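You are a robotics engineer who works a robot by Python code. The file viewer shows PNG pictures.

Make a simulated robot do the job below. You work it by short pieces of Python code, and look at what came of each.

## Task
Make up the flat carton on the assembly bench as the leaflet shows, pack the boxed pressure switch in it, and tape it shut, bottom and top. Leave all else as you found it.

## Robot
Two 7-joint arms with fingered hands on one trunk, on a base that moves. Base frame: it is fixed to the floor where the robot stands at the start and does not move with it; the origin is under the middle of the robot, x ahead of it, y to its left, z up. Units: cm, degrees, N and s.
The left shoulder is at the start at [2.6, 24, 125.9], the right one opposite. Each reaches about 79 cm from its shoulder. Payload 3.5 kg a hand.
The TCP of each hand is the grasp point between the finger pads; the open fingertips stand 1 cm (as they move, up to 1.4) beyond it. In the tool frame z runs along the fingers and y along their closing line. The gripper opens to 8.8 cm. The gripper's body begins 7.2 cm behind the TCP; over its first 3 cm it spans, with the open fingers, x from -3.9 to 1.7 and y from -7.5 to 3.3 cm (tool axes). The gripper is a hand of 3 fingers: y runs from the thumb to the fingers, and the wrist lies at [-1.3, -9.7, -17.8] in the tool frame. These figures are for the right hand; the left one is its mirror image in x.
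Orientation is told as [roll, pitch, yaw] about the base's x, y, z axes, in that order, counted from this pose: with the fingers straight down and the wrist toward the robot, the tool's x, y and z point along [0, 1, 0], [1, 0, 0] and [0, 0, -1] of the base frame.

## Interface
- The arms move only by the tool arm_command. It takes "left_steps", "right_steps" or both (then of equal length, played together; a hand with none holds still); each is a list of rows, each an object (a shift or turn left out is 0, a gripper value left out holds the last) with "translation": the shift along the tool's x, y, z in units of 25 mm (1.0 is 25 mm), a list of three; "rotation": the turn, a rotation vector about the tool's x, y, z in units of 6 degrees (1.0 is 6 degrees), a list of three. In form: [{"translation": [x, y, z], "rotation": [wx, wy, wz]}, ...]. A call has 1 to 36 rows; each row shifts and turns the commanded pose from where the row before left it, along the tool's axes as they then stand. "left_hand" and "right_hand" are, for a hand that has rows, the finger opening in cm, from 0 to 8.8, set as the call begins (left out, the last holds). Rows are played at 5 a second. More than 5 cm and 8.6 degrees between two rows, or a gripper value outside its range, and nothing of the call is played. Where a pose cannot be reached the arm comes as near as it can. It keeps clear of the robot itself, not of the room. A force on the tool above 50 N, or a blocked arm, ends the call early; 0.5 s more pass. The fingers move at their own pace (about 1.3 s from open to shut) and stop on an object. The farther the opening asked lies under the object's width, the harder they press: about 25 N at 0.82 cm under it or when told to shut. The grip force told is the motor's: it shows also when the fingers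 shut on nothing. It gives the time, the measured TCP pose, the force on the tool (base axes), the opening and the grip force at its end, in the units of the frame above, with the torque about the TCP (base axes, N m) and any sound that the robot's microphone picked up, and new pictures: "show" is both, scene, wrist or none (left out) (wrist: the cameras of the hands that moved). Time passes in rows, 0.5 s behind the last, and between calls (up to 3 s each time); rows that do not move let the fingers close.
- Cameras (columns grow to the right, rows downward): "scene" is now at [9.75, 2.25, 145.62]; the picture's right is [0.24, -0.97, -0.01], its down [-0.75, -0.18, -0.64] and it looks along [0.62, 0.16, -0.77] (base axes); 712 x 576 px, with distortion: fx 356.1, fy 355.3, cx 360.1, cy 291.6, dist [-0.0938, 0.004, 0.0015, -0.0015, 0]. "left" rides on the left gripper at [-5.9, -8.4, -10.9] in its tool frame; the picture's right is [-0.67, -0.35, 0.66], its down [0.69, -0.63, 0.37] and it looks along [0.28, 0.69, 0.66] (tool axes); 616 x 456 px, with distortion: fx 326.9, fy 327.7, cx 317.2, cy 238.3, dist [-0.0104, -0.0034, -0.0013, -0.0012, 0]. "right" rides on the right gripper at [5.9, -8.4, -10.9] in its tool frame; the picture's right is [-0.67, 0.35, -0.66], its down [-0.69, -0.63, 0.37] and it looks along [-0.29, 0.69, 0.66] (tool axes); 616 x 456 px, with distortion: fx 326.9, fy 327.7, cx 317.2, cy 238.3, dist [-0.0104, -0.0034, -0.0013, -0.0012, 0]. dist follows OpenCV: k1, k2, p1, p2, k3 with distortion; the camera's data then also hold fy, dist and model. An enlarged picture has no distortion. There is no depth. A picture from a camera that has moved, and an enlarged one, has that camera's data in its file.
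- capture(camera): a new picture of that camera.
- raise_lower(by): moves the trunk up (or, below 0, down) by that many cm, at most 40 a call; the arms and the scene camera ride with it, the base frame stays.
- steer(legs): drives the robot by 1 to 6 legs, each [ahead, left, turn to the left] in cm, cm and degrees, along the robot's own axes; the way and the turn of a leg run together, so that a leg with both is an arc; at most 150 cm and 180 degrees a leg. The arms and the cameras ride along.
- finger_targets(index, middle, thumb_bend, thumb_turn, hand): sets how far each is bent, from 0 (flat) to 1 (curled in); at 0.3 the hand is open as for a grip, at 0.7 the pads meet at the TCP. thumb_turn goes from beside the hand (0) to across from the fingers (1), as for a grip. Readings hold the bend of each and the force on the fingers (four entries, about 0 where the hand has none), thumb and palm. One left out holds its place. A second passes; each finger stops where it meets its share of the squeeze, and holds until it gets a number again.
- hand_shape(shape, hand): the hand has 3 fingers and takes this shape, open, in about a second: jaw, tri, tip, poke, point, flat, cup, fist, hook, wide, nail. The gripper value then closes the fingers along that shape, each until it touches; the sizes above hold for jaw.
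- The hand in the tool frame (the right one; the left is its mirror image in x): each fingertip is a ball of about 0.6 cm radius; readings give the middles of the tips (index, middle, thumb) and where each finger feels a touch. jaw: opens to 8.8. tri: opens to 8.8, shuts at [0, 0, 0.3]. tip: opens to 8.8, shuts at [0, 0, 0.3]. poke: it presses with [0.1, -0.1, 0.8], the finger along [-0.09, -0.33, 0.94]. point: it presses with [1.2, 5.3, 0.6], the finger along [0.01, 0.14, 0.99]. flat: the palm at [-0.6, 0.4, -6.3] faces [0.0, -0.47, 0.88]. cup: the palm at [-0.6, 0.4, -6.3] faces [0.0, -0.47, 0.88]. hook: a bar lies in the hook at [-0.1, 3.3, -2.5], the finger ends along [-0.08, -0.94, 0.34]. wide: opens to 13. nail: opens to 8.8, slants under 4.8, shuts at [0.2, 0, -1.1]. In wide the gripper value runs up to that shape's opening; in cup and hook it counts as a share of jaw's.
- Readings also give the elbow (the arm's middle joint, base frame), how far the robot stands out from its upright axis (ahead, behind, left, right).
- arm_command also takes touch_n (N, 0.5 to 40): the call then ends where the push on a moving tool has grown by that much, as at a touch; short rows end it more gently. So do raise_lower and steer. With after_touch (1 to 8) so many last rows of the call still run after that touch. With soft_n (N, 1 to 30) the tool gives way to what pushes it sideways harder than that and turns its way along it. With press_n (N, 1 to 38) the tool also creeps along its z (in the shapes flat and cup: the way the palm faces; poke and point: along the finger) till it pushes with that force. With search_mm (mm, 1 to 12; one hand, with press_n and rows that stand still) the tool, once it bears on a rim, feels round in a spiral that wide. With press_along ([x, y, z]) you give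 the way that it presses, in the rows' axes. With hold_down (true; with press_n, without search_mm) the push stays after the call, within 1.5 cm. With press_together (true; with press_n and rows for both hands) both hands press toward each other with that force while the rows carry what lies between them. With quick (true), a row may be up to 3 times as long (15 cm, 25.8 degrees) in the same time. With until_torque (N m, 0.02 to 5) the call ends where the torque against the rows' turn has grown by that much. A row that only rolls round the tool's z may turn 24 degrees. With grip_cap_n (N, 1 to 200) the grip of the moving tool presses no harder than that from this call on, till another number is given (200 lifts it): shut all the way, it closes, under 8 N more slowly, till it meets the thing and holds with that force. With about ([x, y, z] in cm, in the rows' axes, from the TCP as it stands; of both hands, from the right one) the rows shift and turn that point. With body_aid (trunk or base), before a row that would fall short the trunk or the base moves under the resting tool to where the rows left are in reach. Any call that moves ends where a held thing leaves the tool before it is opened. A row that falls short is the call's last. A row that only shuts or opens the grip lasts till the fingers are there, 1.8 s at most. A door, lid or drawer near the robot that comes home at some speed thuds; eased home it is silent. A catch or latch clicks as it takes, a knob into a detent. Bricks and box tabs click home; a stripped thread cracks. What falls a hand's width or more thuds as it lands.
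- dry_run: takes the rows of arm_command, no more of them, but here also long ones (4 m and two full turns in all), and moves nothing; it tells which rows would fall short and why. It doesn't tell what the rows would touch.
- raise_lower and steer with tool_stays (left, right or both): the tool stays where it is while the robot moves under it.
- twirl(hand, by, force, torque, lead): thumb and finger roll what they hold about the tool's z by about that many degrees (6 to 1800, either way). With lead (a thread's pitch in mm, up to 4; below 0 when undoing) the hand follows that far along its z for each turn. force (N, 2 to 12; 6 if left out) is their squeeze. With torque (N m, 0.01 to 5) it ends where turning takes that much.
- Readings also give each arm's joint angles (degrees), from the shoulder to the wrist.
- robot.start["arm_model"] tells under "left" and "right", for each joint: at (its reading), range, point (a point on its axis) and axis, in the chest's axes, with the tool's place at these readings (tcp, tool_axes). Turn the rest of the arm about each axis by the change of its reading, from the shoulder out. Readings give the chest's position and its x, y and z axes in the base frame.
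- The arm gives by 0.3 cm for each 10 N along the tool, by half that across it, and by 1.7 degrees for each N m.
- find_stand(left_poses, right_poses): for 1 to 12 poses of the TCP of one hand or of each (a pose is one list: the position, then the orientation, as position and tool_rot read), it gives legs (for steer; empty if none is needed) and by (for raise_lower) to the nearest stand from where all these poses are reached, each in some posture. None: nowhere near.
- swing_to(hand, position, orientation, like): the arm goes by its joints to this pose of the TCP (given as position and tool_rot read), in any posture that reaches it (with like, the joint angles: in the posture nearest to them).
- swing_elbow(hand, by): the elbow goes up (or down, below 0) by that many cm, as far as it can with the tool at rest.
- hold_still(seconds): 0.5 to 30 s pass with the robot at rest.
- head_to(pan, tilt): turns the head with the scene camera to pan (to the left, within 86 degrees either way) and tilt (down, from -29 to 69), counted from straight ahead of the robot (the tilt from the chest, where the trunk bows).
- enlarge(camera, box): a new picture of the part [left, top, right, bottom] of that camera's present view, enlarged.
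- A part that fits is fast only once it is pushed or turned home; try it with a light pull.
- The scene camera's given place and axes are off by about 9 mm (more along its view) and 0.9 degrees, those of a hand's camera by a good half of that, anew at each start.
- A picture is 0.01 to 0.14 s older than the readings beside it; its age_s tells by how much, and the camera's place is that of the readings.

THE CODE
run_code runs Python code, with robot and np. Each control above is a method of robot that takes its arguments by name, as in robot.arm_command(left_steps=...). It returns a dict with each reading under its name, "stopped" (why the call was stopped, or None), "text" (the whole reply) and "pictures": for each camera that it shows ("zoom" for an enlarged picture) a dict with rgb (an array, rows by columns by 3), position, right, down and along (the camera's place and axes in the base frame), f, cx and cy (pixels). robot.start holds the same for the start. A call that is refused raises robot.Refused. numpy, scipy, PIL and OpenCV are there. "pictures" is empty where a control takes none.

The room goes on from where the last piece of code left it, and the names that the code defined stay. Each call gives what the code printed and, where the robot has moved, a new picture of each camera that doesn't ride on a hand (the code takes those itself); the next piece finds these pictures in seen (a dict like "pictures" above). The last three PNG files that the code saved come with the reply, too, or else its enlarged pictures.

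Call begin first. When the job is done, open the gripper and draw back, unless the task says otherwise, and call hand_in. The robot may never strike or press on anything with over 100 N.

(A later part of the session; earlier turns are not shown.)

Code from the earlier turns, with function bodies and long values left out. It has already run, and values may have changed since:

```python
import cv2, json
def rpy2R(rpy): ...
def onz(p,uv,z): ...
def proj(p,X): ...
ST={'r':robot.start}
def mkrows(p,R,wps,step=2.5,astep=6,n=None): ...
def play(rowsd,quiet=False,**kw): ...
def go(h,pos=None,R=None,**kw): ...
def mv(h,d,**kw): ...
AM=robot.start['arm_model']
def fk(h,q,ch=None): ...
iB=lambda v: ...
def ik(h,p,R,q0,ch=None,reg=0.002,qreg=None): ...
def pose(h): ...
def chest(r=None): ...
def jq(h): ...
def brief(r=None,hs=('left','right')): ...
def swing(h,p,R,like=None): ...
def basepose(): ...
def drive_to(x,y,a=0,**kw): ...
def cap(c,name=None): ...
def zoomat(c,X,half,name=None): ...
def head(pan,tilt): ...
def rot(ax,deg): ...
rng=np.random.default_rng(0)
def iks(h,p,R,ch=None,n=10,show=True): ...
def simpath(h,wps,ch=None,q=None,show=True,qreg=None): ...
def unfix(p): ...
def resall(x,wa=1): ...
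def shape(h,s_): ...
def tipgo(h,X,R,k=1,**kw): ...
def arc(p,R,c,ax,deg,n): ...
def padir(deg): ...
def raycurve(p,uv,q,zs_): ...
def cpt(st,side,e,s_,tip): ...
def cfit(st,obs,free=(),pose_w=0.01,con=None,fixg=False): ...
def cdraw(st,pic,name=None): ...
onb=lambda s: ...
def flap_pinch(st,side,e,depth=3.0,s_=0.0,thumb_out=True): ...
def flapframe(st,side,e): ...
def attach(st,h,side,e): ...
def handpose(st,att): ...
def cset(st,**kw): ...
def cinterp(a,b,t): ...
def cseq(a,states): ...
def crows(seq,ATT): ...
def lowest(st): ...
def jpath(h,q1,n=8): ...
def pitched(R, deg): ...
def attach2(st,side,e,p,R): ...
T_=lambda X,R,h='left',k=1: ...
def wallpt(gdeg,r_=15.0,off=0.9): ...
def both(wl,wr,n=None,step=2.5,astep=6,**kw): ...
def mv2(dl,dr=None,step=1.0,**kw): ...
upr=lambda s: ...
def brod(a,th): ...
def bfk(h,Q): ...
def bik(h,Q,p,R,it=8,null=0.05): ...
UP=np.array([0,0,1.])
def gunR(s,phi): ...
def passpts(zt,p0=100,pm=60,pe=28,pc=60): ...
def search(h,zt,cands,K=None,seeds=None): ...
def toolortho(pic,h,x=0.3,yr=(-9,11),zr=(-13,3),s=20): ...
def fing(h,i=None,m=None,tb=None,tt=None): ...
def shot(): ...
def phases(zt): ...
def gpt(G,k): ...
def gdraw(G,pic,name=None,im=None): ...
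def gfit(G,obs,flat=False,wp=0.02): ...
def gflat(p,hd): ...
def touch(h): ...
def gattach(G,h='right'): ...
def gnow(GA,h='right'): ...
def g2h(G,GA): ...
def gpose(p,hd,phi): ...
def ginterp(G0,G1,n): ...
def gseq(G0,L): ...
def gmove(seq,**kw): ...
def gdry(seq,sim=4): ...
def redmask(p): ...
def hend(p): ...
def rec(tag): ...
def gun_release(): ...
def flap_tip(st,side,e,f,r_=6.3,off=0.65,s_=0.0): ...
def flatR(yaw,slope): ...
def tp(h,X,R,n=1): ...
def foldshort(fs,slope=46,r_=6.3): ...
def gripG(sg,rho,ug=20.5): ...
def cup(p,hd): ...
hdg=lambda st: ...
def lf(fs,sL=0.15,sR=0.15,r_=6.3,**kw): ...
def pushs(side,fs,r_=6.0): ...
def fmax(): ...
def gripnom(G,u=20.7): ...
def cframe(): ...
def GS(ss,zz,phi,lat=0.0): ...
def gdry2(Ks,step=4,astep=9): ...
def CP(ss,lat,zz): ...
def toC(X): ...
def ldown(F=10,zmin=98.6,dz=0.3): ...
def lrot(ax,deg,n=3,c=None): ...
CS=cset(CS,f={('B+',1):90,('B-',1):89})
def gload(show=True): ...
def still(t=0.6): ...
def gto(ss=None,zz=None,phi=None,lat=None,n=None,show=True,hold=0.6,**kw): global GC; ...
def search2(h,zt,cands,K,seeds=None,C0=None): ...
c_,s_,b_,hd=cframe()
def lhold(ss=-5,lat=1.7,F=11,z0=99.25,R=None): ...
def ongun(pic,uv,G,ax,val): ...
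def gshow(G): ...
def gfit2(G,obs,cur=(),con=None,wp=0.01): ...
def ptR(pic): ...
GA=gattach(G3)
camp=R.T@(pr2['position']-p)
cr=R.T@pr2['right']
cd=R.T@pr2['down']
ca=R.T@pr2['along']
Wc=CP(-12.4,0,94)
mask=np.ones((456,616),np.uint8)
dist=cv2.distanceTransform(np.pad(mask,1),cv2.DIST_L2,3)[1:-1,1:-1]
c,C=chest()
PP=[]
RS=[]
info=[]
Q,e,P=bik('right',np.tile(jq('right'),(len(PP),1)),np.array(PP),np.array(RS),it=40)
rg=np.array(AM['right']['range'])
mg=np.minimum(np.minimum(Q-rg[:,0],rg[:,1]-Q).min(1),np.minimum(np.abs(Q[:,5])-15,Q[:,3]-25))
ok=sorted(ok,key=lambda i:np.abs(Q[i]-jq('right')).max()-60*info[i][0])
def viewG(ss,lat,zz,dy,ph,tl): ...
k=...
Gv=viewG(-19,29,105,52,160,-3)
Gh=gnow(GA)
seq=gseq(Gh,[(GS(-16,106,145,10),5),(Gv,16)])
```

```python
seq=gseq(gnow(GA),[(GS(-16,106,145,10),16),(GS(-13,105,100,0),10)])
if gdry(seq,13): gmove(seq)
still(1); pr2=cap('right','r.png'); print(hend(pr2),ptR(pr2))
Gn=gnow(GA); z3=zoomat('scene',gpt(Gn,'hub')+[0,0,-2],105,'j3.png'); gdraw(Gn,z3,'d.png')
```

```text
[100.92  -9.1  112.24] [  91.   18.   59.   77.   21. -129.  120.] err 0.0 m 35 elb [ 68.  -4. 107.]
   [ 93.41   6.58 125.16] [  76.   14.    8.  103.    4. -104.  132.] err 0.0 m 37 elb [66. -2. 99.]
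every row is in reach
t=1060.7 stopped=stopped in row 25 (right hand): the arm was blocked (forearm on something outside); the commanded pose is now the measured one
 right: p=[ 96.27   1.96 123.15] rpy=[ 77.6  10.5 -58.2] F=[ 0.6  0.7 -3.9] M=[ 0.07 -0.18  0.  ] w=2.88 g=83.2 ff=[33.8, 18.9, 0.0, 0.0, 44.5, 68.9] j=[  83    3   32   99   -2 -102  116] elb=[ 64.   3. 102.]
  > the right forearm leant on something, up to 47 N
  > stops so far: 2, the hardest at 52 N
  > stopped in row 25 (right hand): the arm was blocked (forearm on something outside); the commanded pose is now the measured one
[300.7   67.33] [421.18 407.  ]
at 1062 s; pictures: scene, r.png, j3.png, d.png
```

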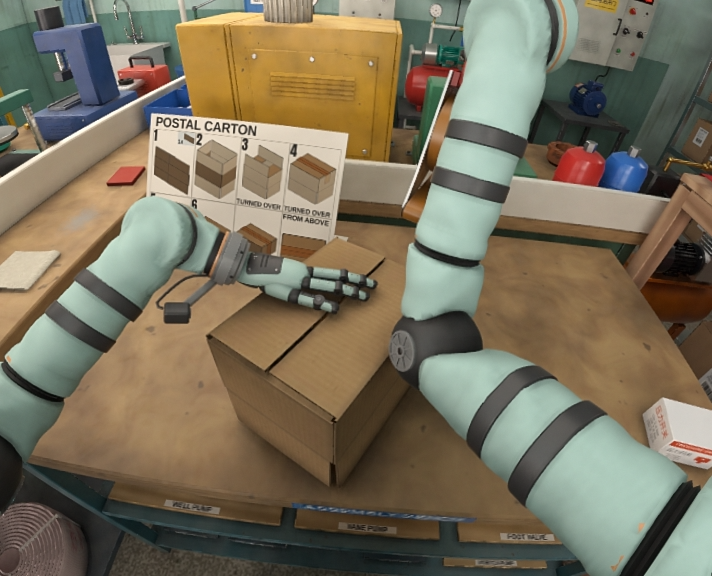

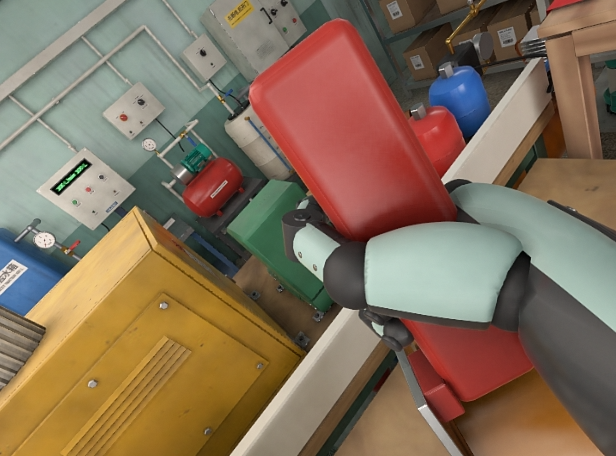

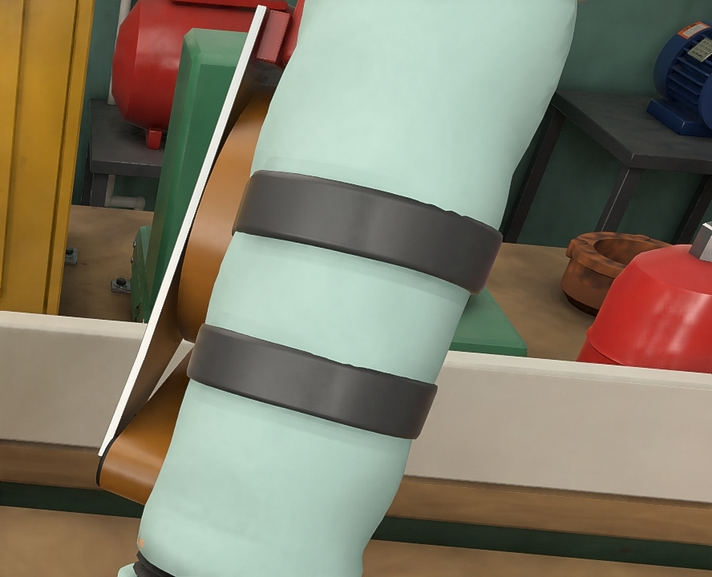

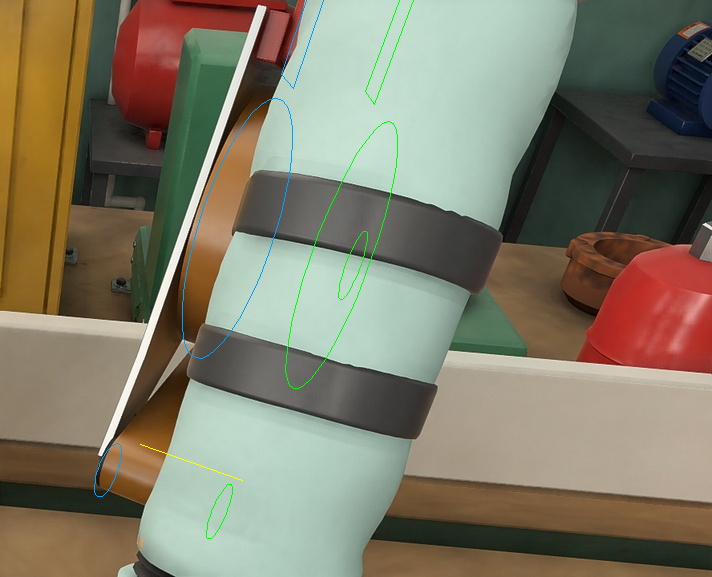

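```python
mv('right',[0,-12,1],step=1.5); brief(hs=('left',))
z=zoomat('scene',CP(0,0,92),150,'j1.png')
```

```text
t=1064.0 stopped=None
 right: p=[ 96.16 -10.34 124.14] rpy=[ 77.7  10.6 -58.1] F=[-0.7 -0.7 -4. ] M=[ 0.11 -0.24 -0.06] w=2.88 g=80.5 ff=[33.6, 18.2, 0.0, 0.1, 43.2, 66.6] j=[  80   18   38  103   18 -113  112] elb=[ 67.  -5. 102.]
  > the right forearm leant on something, up to 11 N
  > stops so far: 2, the hardest at 52 N
t=1064.0 stopped=None
 left: p=[73.54 17.1  94.24] rpy=[  2.8 -24.6 -86. ] F=[-0.6 -1.   5.1] M=[-0.22  0.04  0.  ] w=0.01 g=0.1 ff=[2.8, 0.0, 0.0, 0.0, 2.3, 0.0] j=[ 74  22 -37  72 130 -86 -34] elb=[47. 44. 99.]
  > the right forearm leant on something, up to 11 N
  > stops so far: 2, the hardest at 52 N
at 1064 s; pictures: scene, j1.png
```

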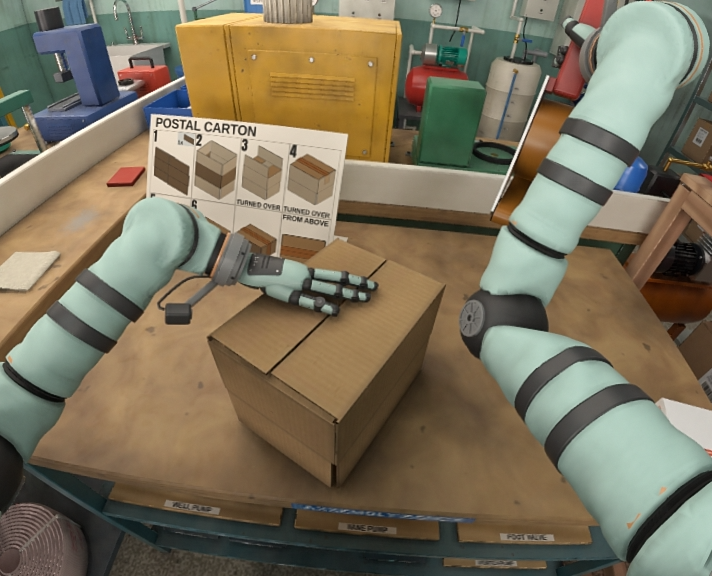

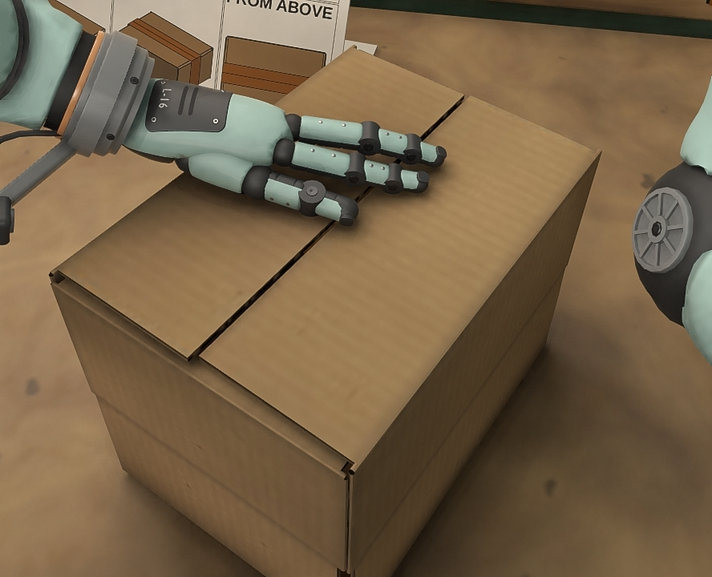

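```python
mv('left',[0,0,3.5],step=0.5,quiet=True); mv('left',[0,4,4],step=2,quiet=True)
drive_to(14.5,10,basepose()[1]); brief()
pT,RT=g2h(GS(-13,106,95,6),GA)
qT,e=ik('right',pT,RT,[60,30,-10,90,20,-85,140],qreg=[60,35,-15,90,20,-85,140]); print(qT.round(0),e,fk('right',qT)[2][3])
q0=jq('right')
for i in range(0,9,2):
    p,R,pts,_=fk('right',q0+(qT-q0)*i/8); print(toC(p+R@GA[0]).round(1),toC(pts[3]).round(0))
```

```text
base (array([14.67, 10.17]), 21.9) None
t=1069.2 stopped=None
 left: p=[ 66.28  25.31 101.34] rpy=[  2.7 -24.2 -86. ] F=[ 0.2  0.7 -0.8] M=[ 0.02 -0.01  0.  ] w=8.08 g=0.1 ff=[0.0, 0.1, 0.1, 0.0, 0.0, 0.0] j=[ 81  28 -35  72 138 -93 -28] elb=[ 40.  50. 103.]
 right: p=[ 89.02  -6.04 124.09] rpy=[ 77.9  10.6 -58.1] F=[-0.6  0.4 -3.8] M=[ 0.06 -0.19  0.02] w=2.88 g=81.6 ff=[34.1, 18.6, 0.0, 0.1, 43.8, 67.3] j=[  80   18   38  103   18 -113  113] elb=[ 60.  -0. 102.]
  > stops so far: 2, the hardest at 52 N
[ 69.  41.   2. 103.  24. -99. 143.] 0.0003865891975264005 [ 61.04 -11.9  101.39]
[-11.2  13.5 106.6] [  3.  18. 102.]
[-12.2  11.7 108.2] [  1.  20. 102.]
[-12.7   9.8 108.7] [ -1.  22. 102.]
[-13.    7.8 108. ] [ -2.  25. 101.]
[-13.   6. 106.] [ -3.  27. 101.]
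at 1069 s; pictures: scene
```

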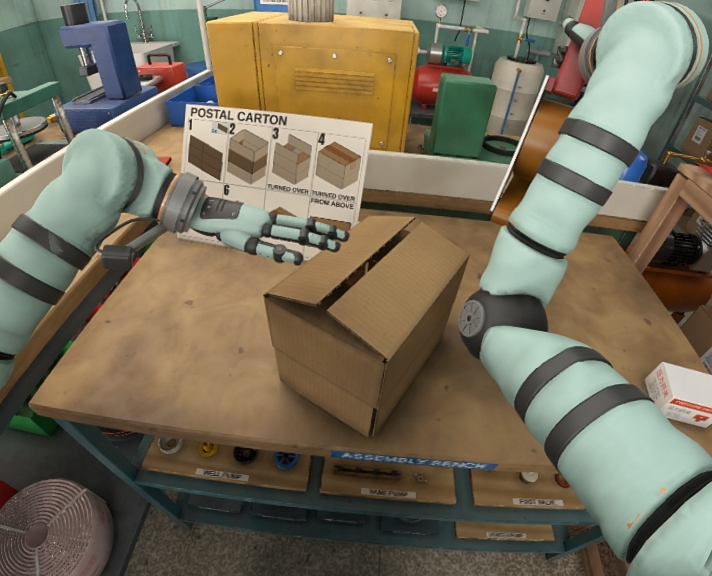

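```python
swing('right',pT,RT,qT)
go('left',[60,36,108],rpy2R([0,-15,-58]))
head(-18,34)
pr2=cap('right','r.png'); print(hend(pr2),ptR(pr2))
Gn=gnow(GA); z3=zoomat('scene',gpt(Gn,'hub')+[0,0,-1],100,'j3.png'); zl=zoomat('left',gpt(Gn,'hub'),90,'l.png'); z=zoomat('scene',CP(0,0,92),125,'j1.png')
```

```text
t=1071.4 stopped=None
 right: p=[ 88.92   2.14 126.88] rpy=[ 86.2  -4.3 -57.5] F=[ 0.1  0.8 -3.8] M=[ 0.14 -0.14 -0.03] w=2.91 g=80.6 ff=[34.0, 18.1, 0.0, 0.0, 42.8, 66.4] j=[  69   43    1  104   27 -100  144] elb=[ 60. -13. 102.]
  > stops so far: 2, the hardest at 52 N
t=1073.0 stopped=None
 left: p=[ 59.65  36.04 108.02] rpy=[  0.3 -15.1 -57.7] F=[ 0.3 -0.3  0.9] M=[-0.01  0.    0.  ] w=8.08 g=0.0 ff=[0.1, 0.0, 0.0, 0.0, 0.0, 0.0] j=[ 80  56 -33 100 130 -84   4] elb=[ 31.  61. 109.]
  > stops so far: 2, the hardest at 52 N
[299.43  70.11] [419.  407.5]
at 1074 s; pictures: scene, j3.png, l.png, j1.png
```

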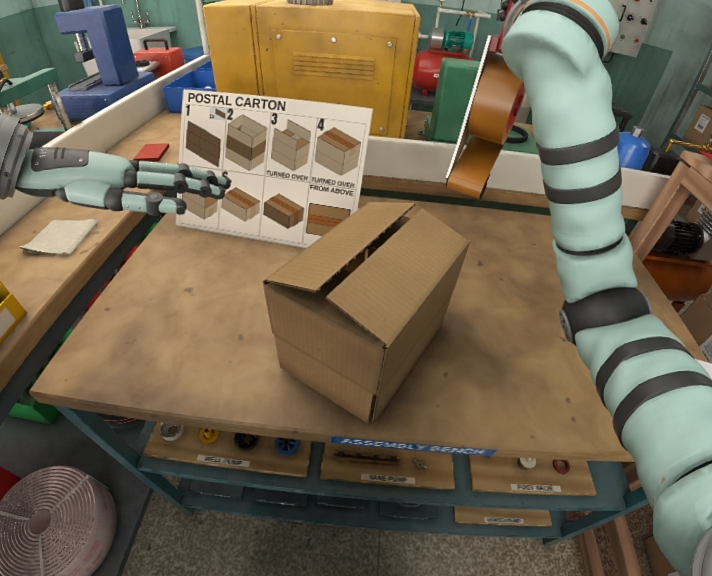

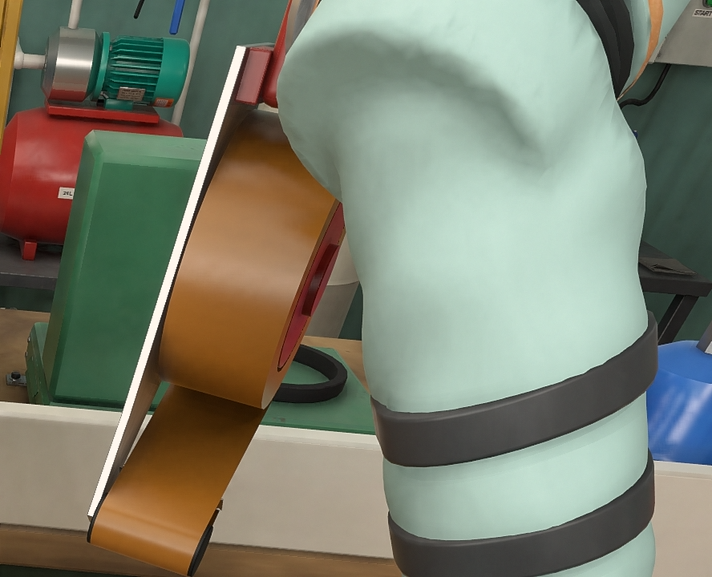

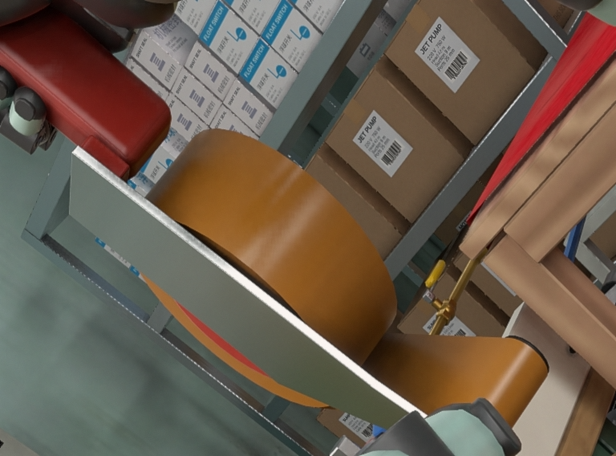

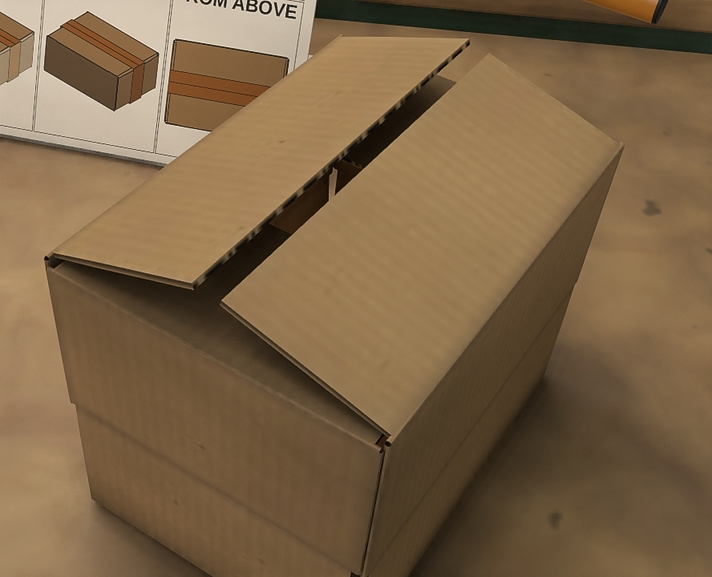

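```python
obs=[(z,(47,259),('B-',1,1,0)),(z,(338,36),('B-',1,-1,0)),(z,(388,441),('B+',1,1,0)),(z,(623,144),('B+',1,-1,0)),(z,(194,288),('B-',1,1,1)),(z,(469,41),('B-',1,-1,1)),(z,(222,303),('B+',1,1,1)),(z,(489,55),('B+',1,-1,1)),(z,(92,499),('A+',-1,-1,1))]
old=CS['p'].copy()
CS=cfit(cset(CS,f={('B+',1):70,('B-',1):70}),obs,free=[('B+',1),('B-',1)],con=lambda s:list(upr(s))+[(s['p'][2]-93.6)*3]); print(hdg(CS),CS['p']-old)
G3=gfit2(Gn,[(z3,(327,268),'hub'),(z3,(200,550),'roller'),(z3,(93,523),'rollerb'),(z3,(241,48),'pt'),(z3,(92,515),'pb'),(zl,(73,152),'pto'),(zl,(70,213),'plateo'),(zl,(527,355),'roller'),(pr2,ptR(pr2),'ptR'),(pr2,hend(pr2),'heR')])
gdraw(G3,zl,'d.png'); GA=gattach(G3); print(GA)
RH=rot(padir(-85),2.5)@flatR(-85,6)
simpath('left',[tp('left',CP(1,1.7,106),RH),tp('left',CP(1,1.7,99.2),RH)])
```

```text
p [71.21 13.71 93.61] axes [[-0.869, 0.495, 0.002], [-0.495, -0.869, 0.001], [0.002, -0.0, 1.0]] skew -1.9 {('B+', 1): np.float64(74.4), ('B-', 1): np.float64(69.9)} res [0.17 0.31 0.1  0.23 0.1  0.14 0.14 0.01 0.17]
150.33368690178906 [-0.3   0.21  0.06]
res [-0.02  0.63  0.17  0.22  0.24 -0.22  0.1  -0.05 -0.16  0.22 -0.24  0.
 -0.16  0.05 -0.14  0.17 -0.01 -0.04 -0.27 -0.25] d [ 0.2   0.13  0.28  0.46 -1.82  2.1 ]
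roller [-13.85   5.59 106.15] phi 93.9 axis yaw 2.3 tilt -1.2
(array([-20.75,  -5.85,  -5.79]), array([[-0.1 ,  0.99, -0.12],
       [ 0.85,  0.14,  0.5 ],
       [ 0.51, -0.05, -0.86]]))
   [ 68.2   20.24 101.06] [ 83.  15. -28.  64. 128. -98. -24.] err 0.0 m 36 elb [ 43.  44. 103.]
   [68.2  20.24 94.26] [ 75.  12. -26.  64. 121. -97. -30.] err 0.0 m 35 elb [41. 43. 98.]
at 1074 s; pictures: d.png
```

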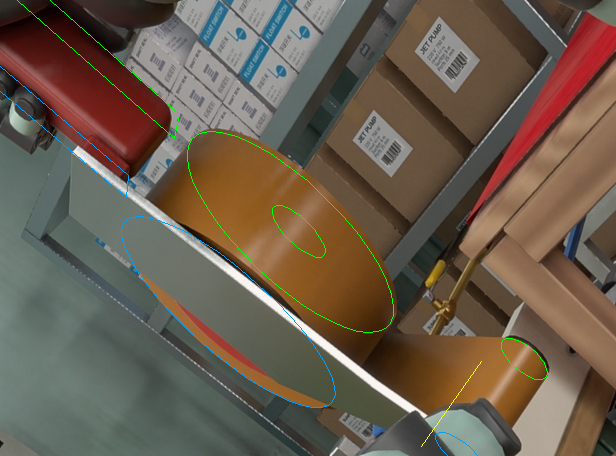

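```python
lhold(ss=1,F=8)
seq=gseq(gnow(GA),[(GS(-10,102.5,92,0),7)])
gmove(seq); GC=[-10,102.5,92,0.0]; still(1); gload()
gto(zz=100.6)
ims=[]
for zz in (100.2,99.9,99.6,99.3,99.0):
    f=gto(zz=zz)
    if f[2]>3: break
z2=zoomat('scene',CP(-10,0,100),45,'j2.png')
```

```text
[[2.96, 2.03, 99.54], [0.72, 1.72, 99.45], [7.0, 0.32, 99.87]] [-0.59 -0.9   3.7 ]
[ 0.64  1.74 99.56] [ 0.06 -0.73  3.1 ] [0.7, 1.2, 0.0, 0.0, 1.7, 0.0]
[ 0.77  1.7  99.21] [-1.47 -0.21  6.6 ] [2.3, 2.0, 0.1, 0.0, 2.2, 0.0]
[ 0.7   1.66 99.36] [2.47 0.11 9.  ] [5.2, 2.3, 0.0, 0.0, 1.7, 0.0]
t=1085.2 stopped=None
 right: p=[ 87.68   9.52 123.38] rpy=[ 86.2  -6.6 -60.2] F=[ 0.1  0.1 -3.6] M=[ 0.11 -0.11 -0.01] w=2.92 g=79.3 ff=[34.1, 17.7, 0.0, 0.1, 42.2, 65.2] j=[  70   34   -9  103   14 -104  151] elb=[ 60.  -8. 100.]
  > stops so far: 2, the hardest at 52 N
roller [ -9.75  -0.08 102.52] phi 91.9 Fr [-0.2  0.   0.3] F [-0.4  0.5  0.3] M [ 0.01  0.03 -0.03] | L [-1.5  1.1 11.6] ff [34.2, 17.9, 0.0, 0.1, 42.1, 65.1]  []
roller [ -9.91   0.04 100.67] phi 92.0 Fr [-0.1 -0.1  0.5] F [-0.4 -1.3  0.1] M [ 0.03 -0.02 -0.01] | L [-1.1  1.1 12.7] ff [34.1, 17.8, 0.0, 0.1, 42.2, 65.1]  []
roller [ -9.91  -0.1  100.31] phi 91.8 Fr [-0.3 -0.   0.8] F [-0.8 -0.2  0.6] M [ 0.03 -0.01  0.  ] | L [-1.5  0.4 11.4] ff [34.2, 17.8, 0.0, 0.0, 42.2, 65.1]  []
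roller [ -9.99  -0.13 100.02] phi 92.0 Fr [-0.5 -0.2  2.7] F [-0.7 -0.2  2.6] M [ 0.08 -0.08 -0.01] | L [-2.   1.7 10.3] ff [34.5, 18.1, 0.0, 0.0, 42.3, 65.6]  []
  > ['heard: rip']
roller [-9.8  -0.02 99.7 ] phi 92.5 Fr [-0.6 -0.3  7.1] F [-1.5  0.2  6.9] M [ 0.24 -0.39  0.03] | L [-1.7  0.3  9.9] ff [35.5, 19.0, 0.0, 0.0, 42.2, 67.4]  []
at 1092 s; pictures: scene, j2.png
```

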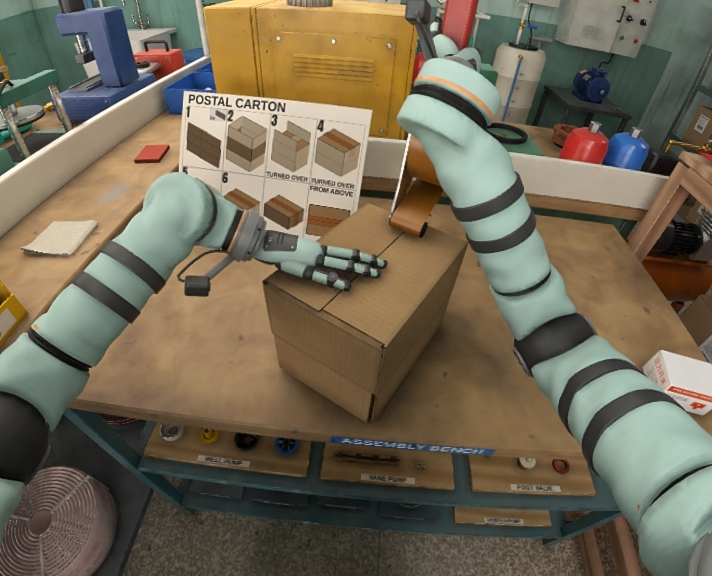

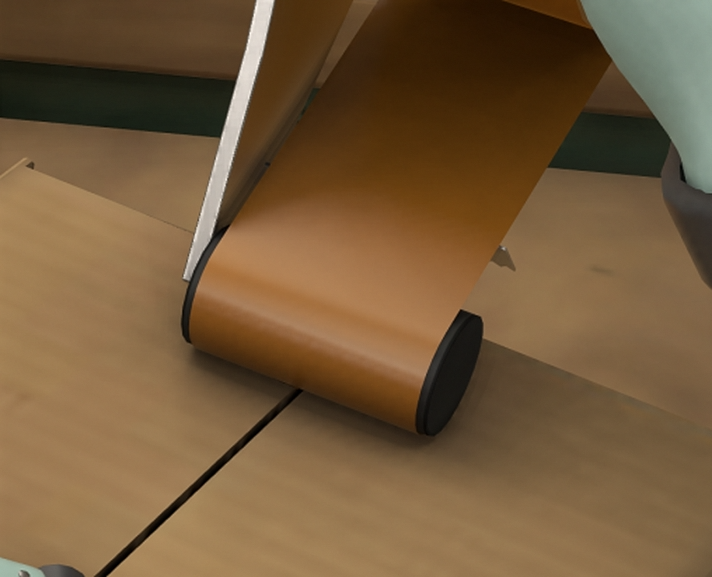

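```python
gto(zz=99.7,hold=0.5)
for ss in (-9,-8,-7): gto(ss,hold=1)
z2=zoomat('scene',CP(-9,0,100),45,'j2.png')
```

```text
roller [-9.78  0.05 99.83] phi 92.3 Fr [-0.2 -0.1  3.6] F [-0.8  0.8  3.6] M [ 0.12 -0.21 -0.04] | L [-1.7  1.4 11.4] ff [35.5, 18.5, 0.1, 0.0, 42.9, 67.5]  []
roller [-8.86 -0.   99.83] phi 92.1 Fr [-0.3 -0.2  3.2] F [0.4 0.1 3.5] M [ 0.09 -0.13  0.02] | L [-1.2  0.7 10.1] ff [35.6, 18.5, 0.1, 0.0, 43.2, 67.5]  []
roller [-7.83 -0.11 99.89] phi 92.1 Fr [-0.3  0.1  2.6] F [0.1 0.3 2.7] M [ 0.14 -0.1   0.01] | L [-2.2  0.2 11.6] ff [35.6, 18.3, 0.0, 0.0, 43.3, 66.9]  []
  > ['heard: rip']
roller [-6.87 -0.08 99.77] phi 92.4 Fr [-0.3 -0.3  6.4] F [-0.1 -0.4  6.4] M [ 0.23 -0.37  0.03] | L [-1.5  0.9 11.8] ff [36.0, 18.9, 0.0, 0.1, 41.6, 66.7]  []
at 1100 s; pictures: scene, j2.png
```

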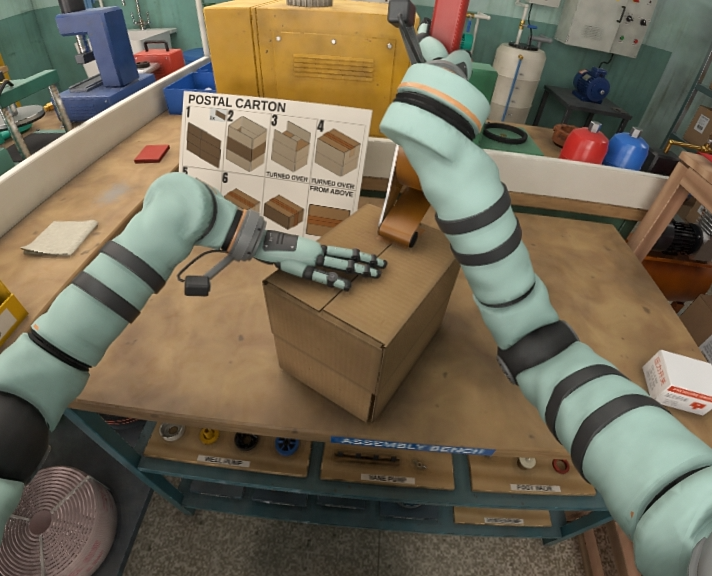

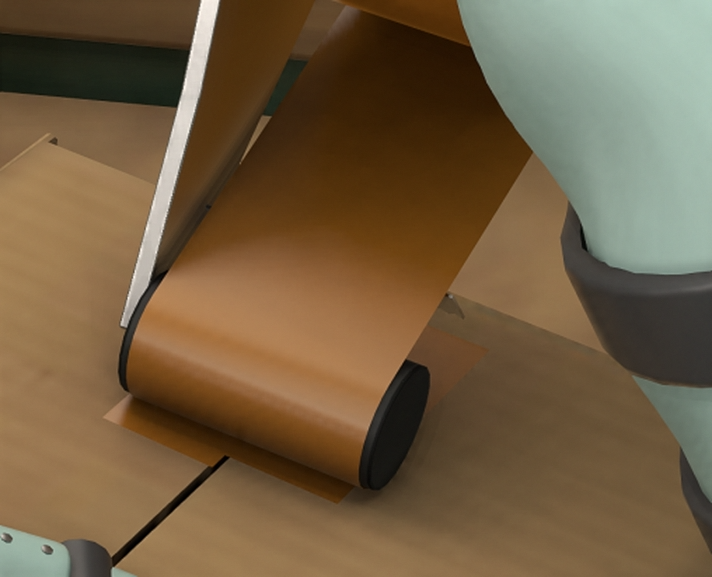

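```python
print([toC(onz(z2,uv,98.72))[:2].round(2).tolist() for uv in ((103,418),(210,467),(338,502),(487,349),(228,456),(443,328))])
z3=zoomat('scene',CP(-8,0,99),28,'j3.png'); pl=cap('left','l.png')
```

```text
[[-4.08, -2.54], [-4.03, -0.16], [-4.59, 2.24], [-10.75, 2.27], [-4.53, -0.07], [-10.85, 1.24]]
at 1100 s; pictures: j3.png, l.png
```

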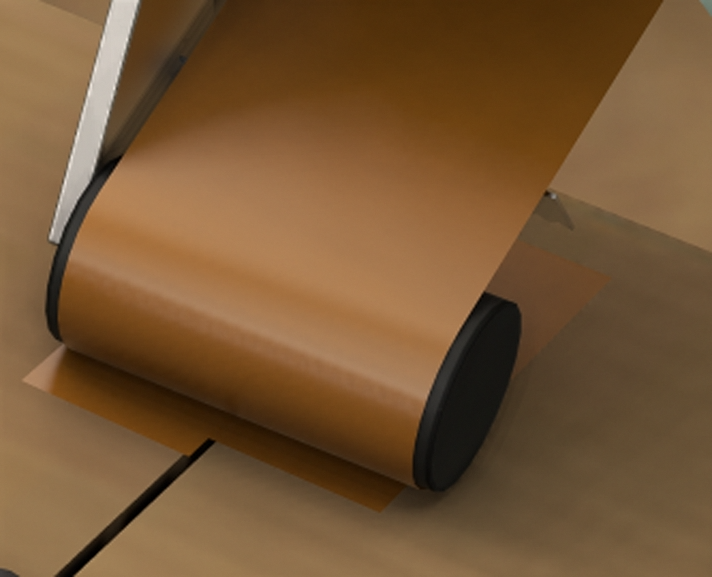

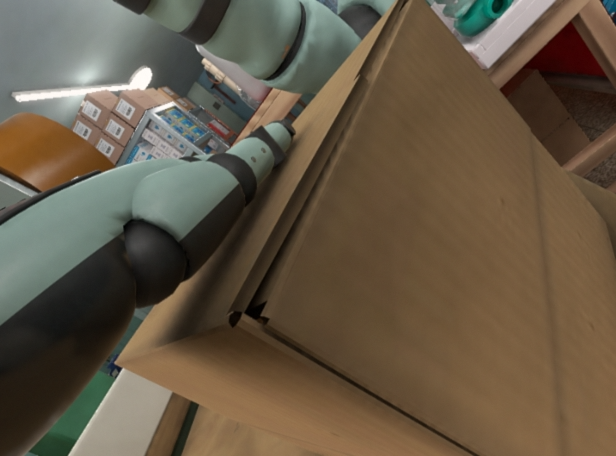

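```python
for ss in (-9,-10.5,-11.5,-12.2):
    f=gto(ss,hold=0.6)
    if f[2]<5: gto(zz=GC[1]-0.2,hold=0.6)
z2=zoomat('scene',CP(-9,0,100),45,'j2.png')
```

```text
roller [-9.09 -0.16 99.68] phi 91.7 Fr [ 0.1 -0.1  3.4] F [ 0.5 -0.4  3.5] M [ 0.12 -0.25  0.01] | L [-0.7 -0.4  9.7] ff [36.4, 18.8, 0.0, 0.0, 42.2, 66.9]  []
  > ['heard: rip']
roller [-9.01  0.01 99.66] phi 92.0 Fr [-1.  -0.7  8.8] F [-2.1 -0.8  8.4] M [ 0.25 -0.42  0.03] | L [-1.4  0.1 10.2] ff [37.1, 18.8, 0.1, 0.0, 41.5, 67.0]  []
roller [-10.57  -0.23  99.43] phi 91.7 Fr [ 0.3 -0.   4.2] F [0.  0.2 4.2] M [ 0.17 -0.34  0.  ] | L [-0.  -0.9  9.9] ff [37.4, 18.5, 0.0, 0.0, 43.1, 67.5]  []
roller [-10.3   -0.11  99.37] phi 92.1 Fr [-0.1 -0.4  8. ] F [-1.4 -0.2  7.6] M [ 0.25 -0.56  0.02] | L [-1.8  1.3 10.9] ff [37.9, 19.0, 0.0, 0.1, 41.6, 67.2]  []
  > ['heard: rip']
roller [-11.4   -0.13  99.28] phi 92.2 Fr [ 0.4 -0.2  5.8] F [-0.1 -0.1  5.7] M [ 0.2  -0.49  0.  ] | L [-1.4  1.1 10.4] ff [38.2, 18.8, 0.1, 0.0, 41.9, 67.3]  []
roller [-12.13  -0.06  99.4 ] phi 92.1 Fr [ 0.7 -0.1  4.6] F [ 1.2 -0.7  4.6] M [ 0.2  -0.44 -0.02] | L [-0.2  1.  10.5] ff [38.3, 18.6, 0.1, 0.0, 42.1, 67.5]  []
roller [-12.21   0.01  99.25] phi 92.0 Fr [-0.2 -0.4  9.5] F [-0.3  0.1  9.6] M [ 0.32 -0.6   0.03] | L [-0.5 -1.  11.5] ff [39.1, 19.1, 0.0, 0.1, 41.3, 67.4]  []
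at 1110 s; pictures: scene, j2.png
```

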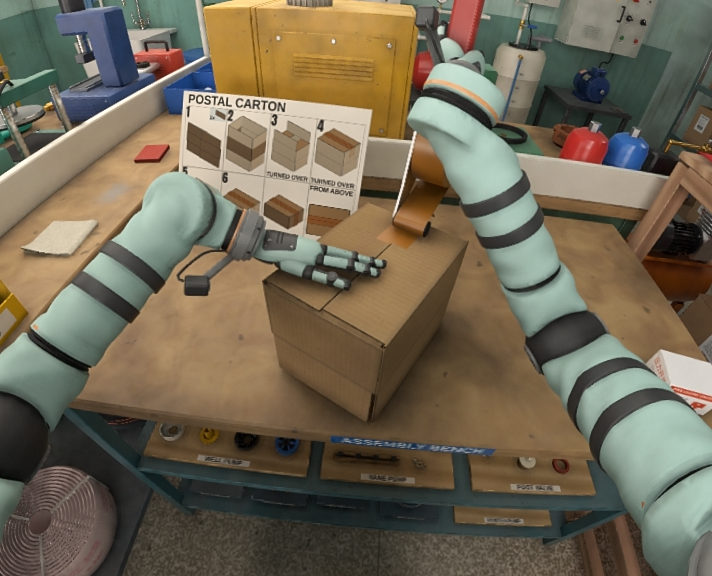

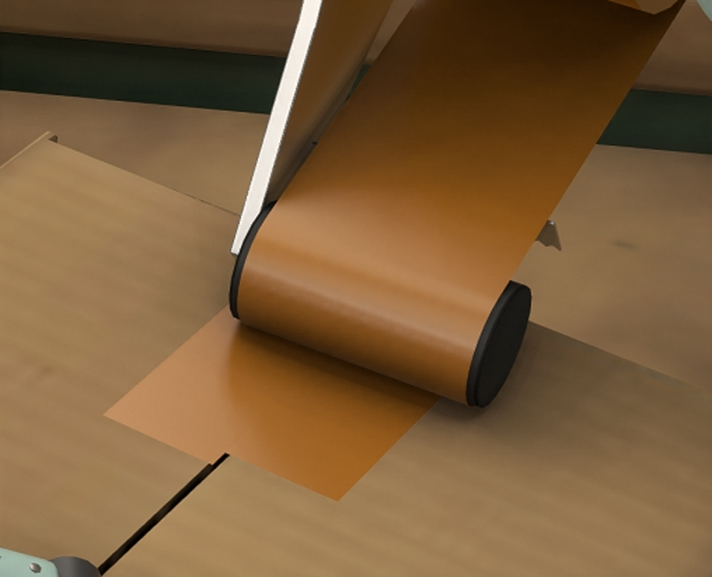

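```python
print(toC(onz(z2,(502,345),99.9))-[0,2.7,0], toC(onz(z2,(252,262),99.9))+[0,2.6,0])
gto(-13.2,lat=-0.3,hold=0.6); gto(-14.0,lat=-0.5,hold=0.6)
z2=zoomat('scene',CP(-11,0,100),40,'j2.png')
```

```text
[-9.29  0.35 99.9 ] [-8.73  0.49 99.9 ]
roller [-13.3   -0.34  99.13] phi 91.8 Fr [ 0.5 -0.   5. ] F [0.7 0.2 5.1] M [ 0.21 -0.42 -0.01] | L [-0.6  0.9  9.8] ff [39.1, 18.5, 0.0, 0.0, 42.1, 67.4]  []
  > ['heard: rip']
roller [-13.86  -0.55  99.18] phi 92.0 Fr [0.7 0.1 5.2] F [-1.1  0.8  4.8] M [ 0.22 -0.54 -0.01] | L [-1.1  0.8  8.8] ff [39.3, 18.6, 0.1, 0.0, 41.7, 66.9]  []
at 1113 s; pictures: scene, j2.png
```

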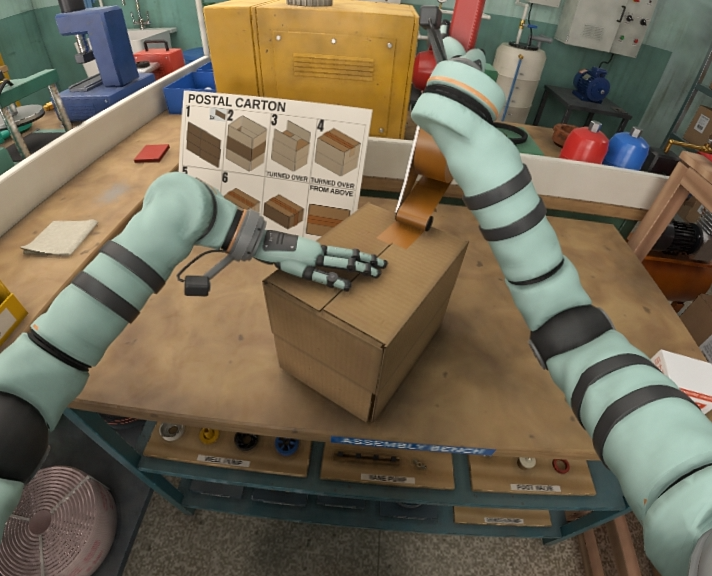

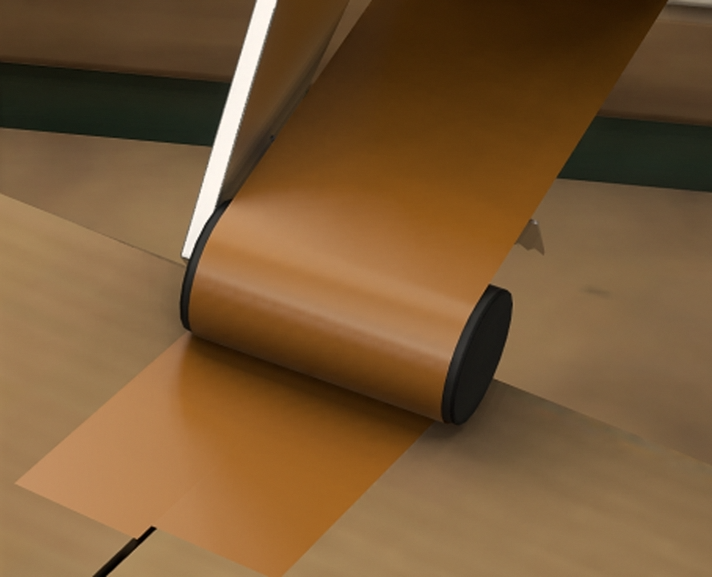

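```python
def retrack(obs,cur=(),con=None,wp=0.01):
    """refit gun, re-base GA and the commanded gun pose"""
    global GA,GC
    pr2=cap('right','r.png'); o=list(obs)+[(pr2,hend(pr2),'heR')]
    a=ptR(pr2); G0=gnow(GA)
    if a is not None and np.linalg.norm(a-proj(pr2,gpt(G0,'ptR'))[0])<45: o.append((pr2,a,'ptR'))
    G=gfit2(G0,o,cur,con,wp); GA=gattach(G); syncGC(); return G
def syncGC():
    global GC
    g=gnow(GA); c,s,b,hd=cframe(); x=toC(g[0]); u=g[1][:,1]; GC=[x[0],x[2],np.degrees(np.arctan2(u@UP,u@s)),x[1]]
z3=zoomat('scene',CP(-13,0,106),90,'j3.png')
G=retrack([(z2,(483,356),'roller'),(z2,(203,265),'rollerb'),(z2,(187,259),'pb')],[(z2,(268,2),'edge')],con=lambda g:[(g[0][2]-99.9)*1.5]); gdraw(G,z3,'d.png'); print(GC,GA)
```

```text
res [ 0.09  0.05  0.06  0.03 -0.1   0.17 -0.05 -0.13 -0.12 -0.15  0.14 -0.07] d [ 0.06 -0.04 -0.28  4.93  8.06  7.58]
roller [-10.61   0.12  99.85] phi 101.4 axis yaw 7.4 tilt -0.8
[np.float64(-10.613262680035888), np.float64(99.85287392543879), np.float64(101.380147566221), np.float64(0.11945394183808714)] (array([-19.95,  -8.22,  -8.07]), array([[-0.24,  0.96, -0.14],
       [ 0.75,  0.28,  0.61],
       [ 0.62,  0.04, -0.78]]))
at 1113 s; pictures: j3.png, r.png, d.png
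```

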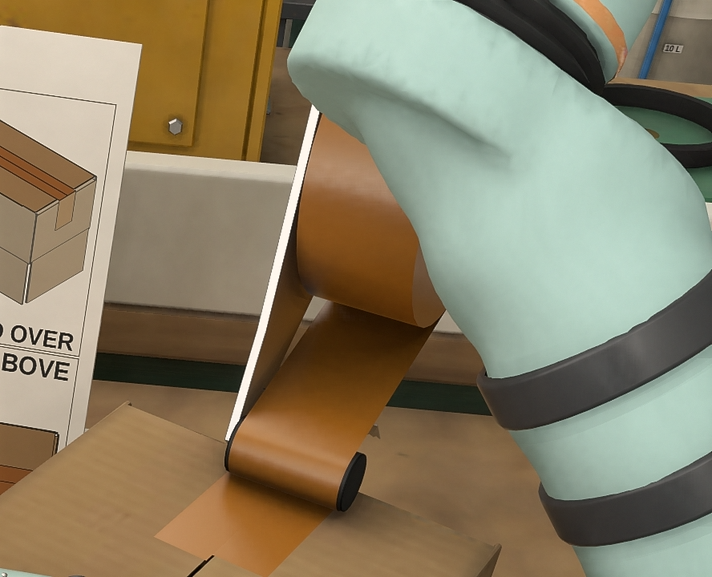

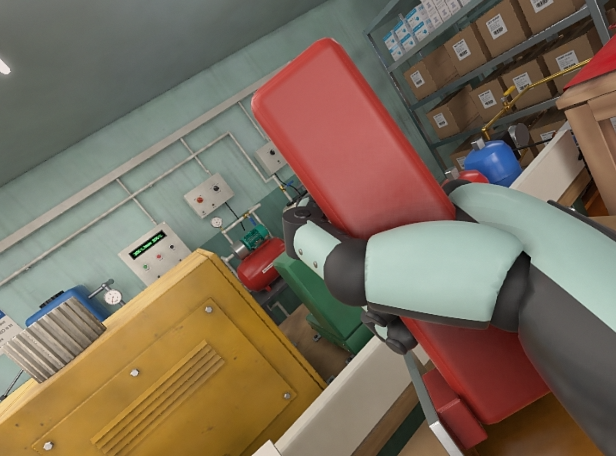

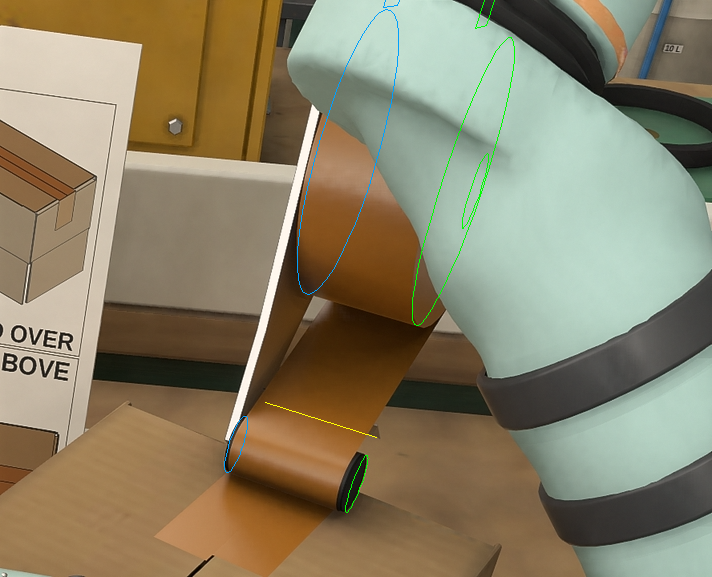

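```python
def yawtilt(g):
    c,s,b,hd=cframe(); M=np.array([s,b,UP])@g[1]; return np.degrees(np.arcsin(-M[0,2])),np.degrees(np.arcsin(M[2,2]))
G=retrack([(z2,(483,356),'roller'),(z2,(203,265),'rollerb'),(z2,(187,259),'pb')],[(z2,(268,2),'edge'),(z3,(298,230),'rm'),(z3,(413,270),'rp')],con=lambda g:[(g[0][2]-99.9)*1.5,(yawtilt(g)[0]-2)*0.2]); print(GC)
def gto(ss=None,zz=None,phi=None,lat=None,n=None,show=True,hold=0.6,**kw):
    global GC
    N=[GC[0] if ss is None else ss,GC[1] if zz is None else zz,GC[2] if phi is None else phi,GC[3] if lat is None else lat]
    n=n or int(max(2,np.ceil(max(np.hypot(N[0]-GC[0],N[1]-GC[1])/0.5,abs(N[2]-GC[2])/2.5))))
    g0=GS(*GC); p,R=pose('right'); wps=[]
    for i in range(1,n+1):
        g=GS(*(np.array(GC)+(np.array(N)-np.array(GC))*i/n)); Q=g[1]@g0[1].T; wps.append((g[0]+Q@(p-g0[0]),Q@R,1))
    r=play({'right':mkrows(p,R,wps)},quiet=True,**kw); GC=N
    ex=[l for l in r['text'].split('\n') if l and not l.startswith(('t:','left_','right_','trunk travel','robot x','stands out','chest ','head pan','stops so far')) and 'joints allow' not in l]
    if ex: print('  >',ex)
    if hold: still(hold)
    e=toC(iB(ST['r']['right_elbow']))
    if show:
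        f=gload(); print('      j',jq('right').round(0),'elbow',e.round(0)); return f
gto(-11.6,hold=0.6); gto(-12.4,hold=0.6)
z2=zoomat('scene',CP(-12,0,100),40,'j2.png')
```

```text
res [-0.02  0.15  0.11  0.02 -0.11  0.14 -0.1  -0.15 -0.14 -0.18  0.1  -0.02
 -0.02 -0.08  0.03] d [-0.18 -0.06  0.01 -1.48  0.52 -5.2 ]
roller [-10.53   0.12  99.85] phi 101.2 axis yaw 2.2 tilt 0.8
[np.float64(-10.531578341502485), np.float64(99.84713806747388), np.float64(101.18830396868881), np.float64(0.11989972834799578)]
roller [-11.69   0.21  99.93] phi 101.0 Fr [-1.1 -0.4  6.9] F [-0.5  0.   7.3] M [ 0.29 -0.44 -0.02] | L [-0.  -0.2 11.7] ff [38.6, 18.2, 0.0, 0.0, 41.5, 65.3]  []
      j [ 66.  37.  -9.  95.   9. -89. 150.] elbow [-2. 26. 99.]
roller [-12.89  -0.01  99.6 ] phi 100.3 Fr [-0.2 -0.   0.7] F [-0.7 -0.2  0.4] M [ 0.04 -0.05  0.01] | L [-0.2  0.6  9.9] ff [36.8, 17.0, 0.0, 0.0, 42.8, 62.7]  []
      j [ 66.  38.  -9.  94.   8. -87. 150.] elbow [-2. 27. 99.]
at 1117 s; pictures: scene, r.png, j2.png
```

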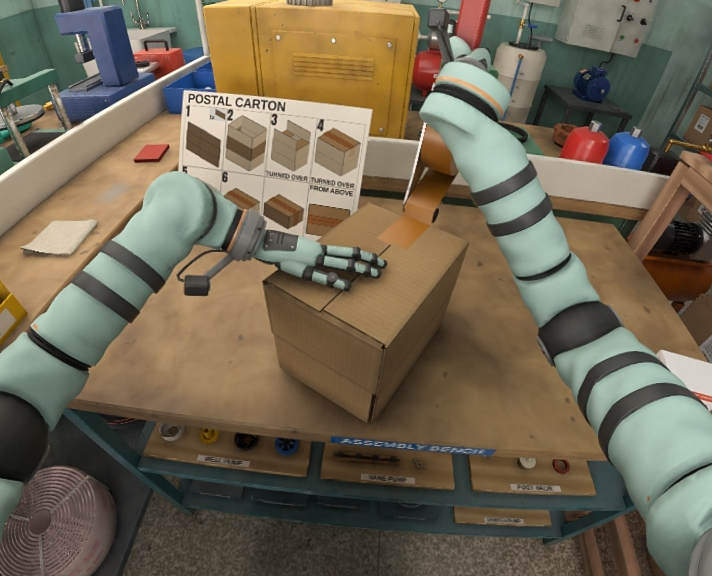

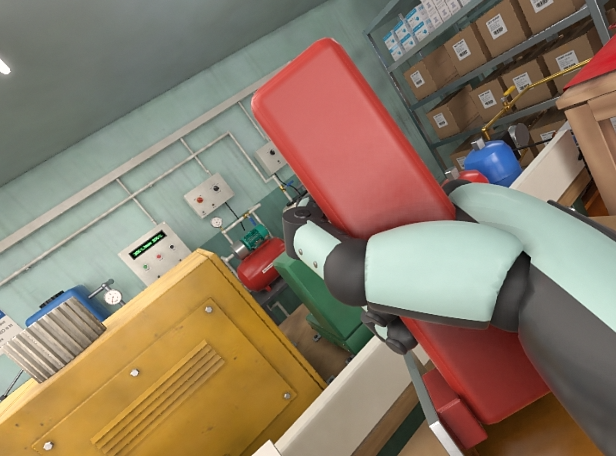

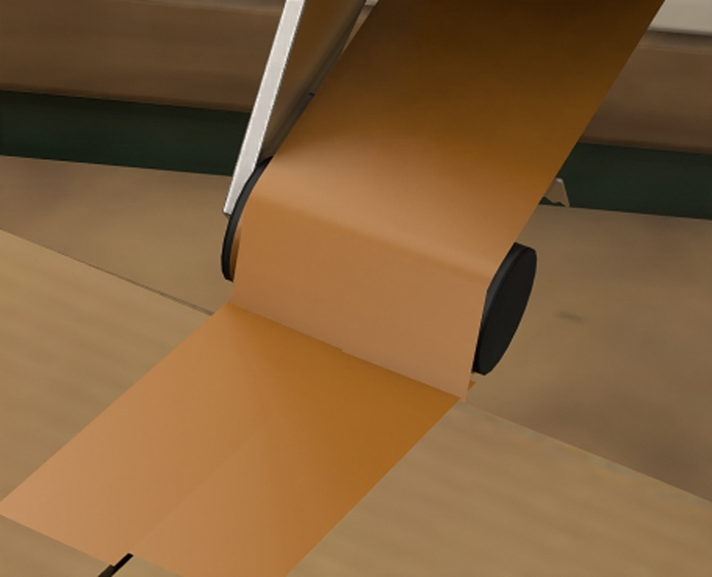

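```python
G=retrack([(z2,(505,309),'roller'),(z2,(243,220),'rollerb'),(z2,(227,212),'pb')],[(z2,(296,2),'edge')],con=lambda g:[(toC(g[0])[1]-0.0)*1.0,(yawtilt(g)[0]-2)*0.2]); print(GC)
simpath('right',[g2h(GS(-14.2,97,ph),GA) for ph in (110,120,130,135,140)])
```

```text
res [ 0.13  0.16  0.12  0.04 -0.08  0.23 -0.14 -0.13 -0.04 -0.19  0.08 -0.26
  0.01] d [ 0.02  0.05  0.23 -0.87 -2.63 -0.08]
roller [-13.84  -0.26  99.51] phi 97.6 axis yaw 2.1 tilt -0.0
[np.float64(-13.842967359229325), np.float64(99.51486855866668), np.float64(97.55677600683974), np.float64(-0.26312839170210844)]
   [ 97.1    4.09 115.04] [ 66.  33.  -1.  85.  11. -86. 146.] err 0.0 m 26 elb [60. -9. 98.]
   [ 99.66   2.63 112.5 ] [ 69.  32.   4.  76.  16. -87. 144.] err 0.0 m 28 elb [ 60.  -8. 100.]
   [101.78   1.42 109.49] [ 73.  32.   8.  66.  21. -88. 142.] err 0.0 m 30 elb [ 61.  -7. 101.]
   [102.67   0.92 107.83] [ 75.  32.  10.  60.  23. -87. 142.] err 0.0 m 30 elb [ 61.  -7. 102.]
   [103.42   0.49 106.1 ] [ 77.  33.  11.  53.  26. -87. 141.] err 0.0 m 31 elb [ 62.  -7. 103.]
at 1117 s; pictures: r.png
```

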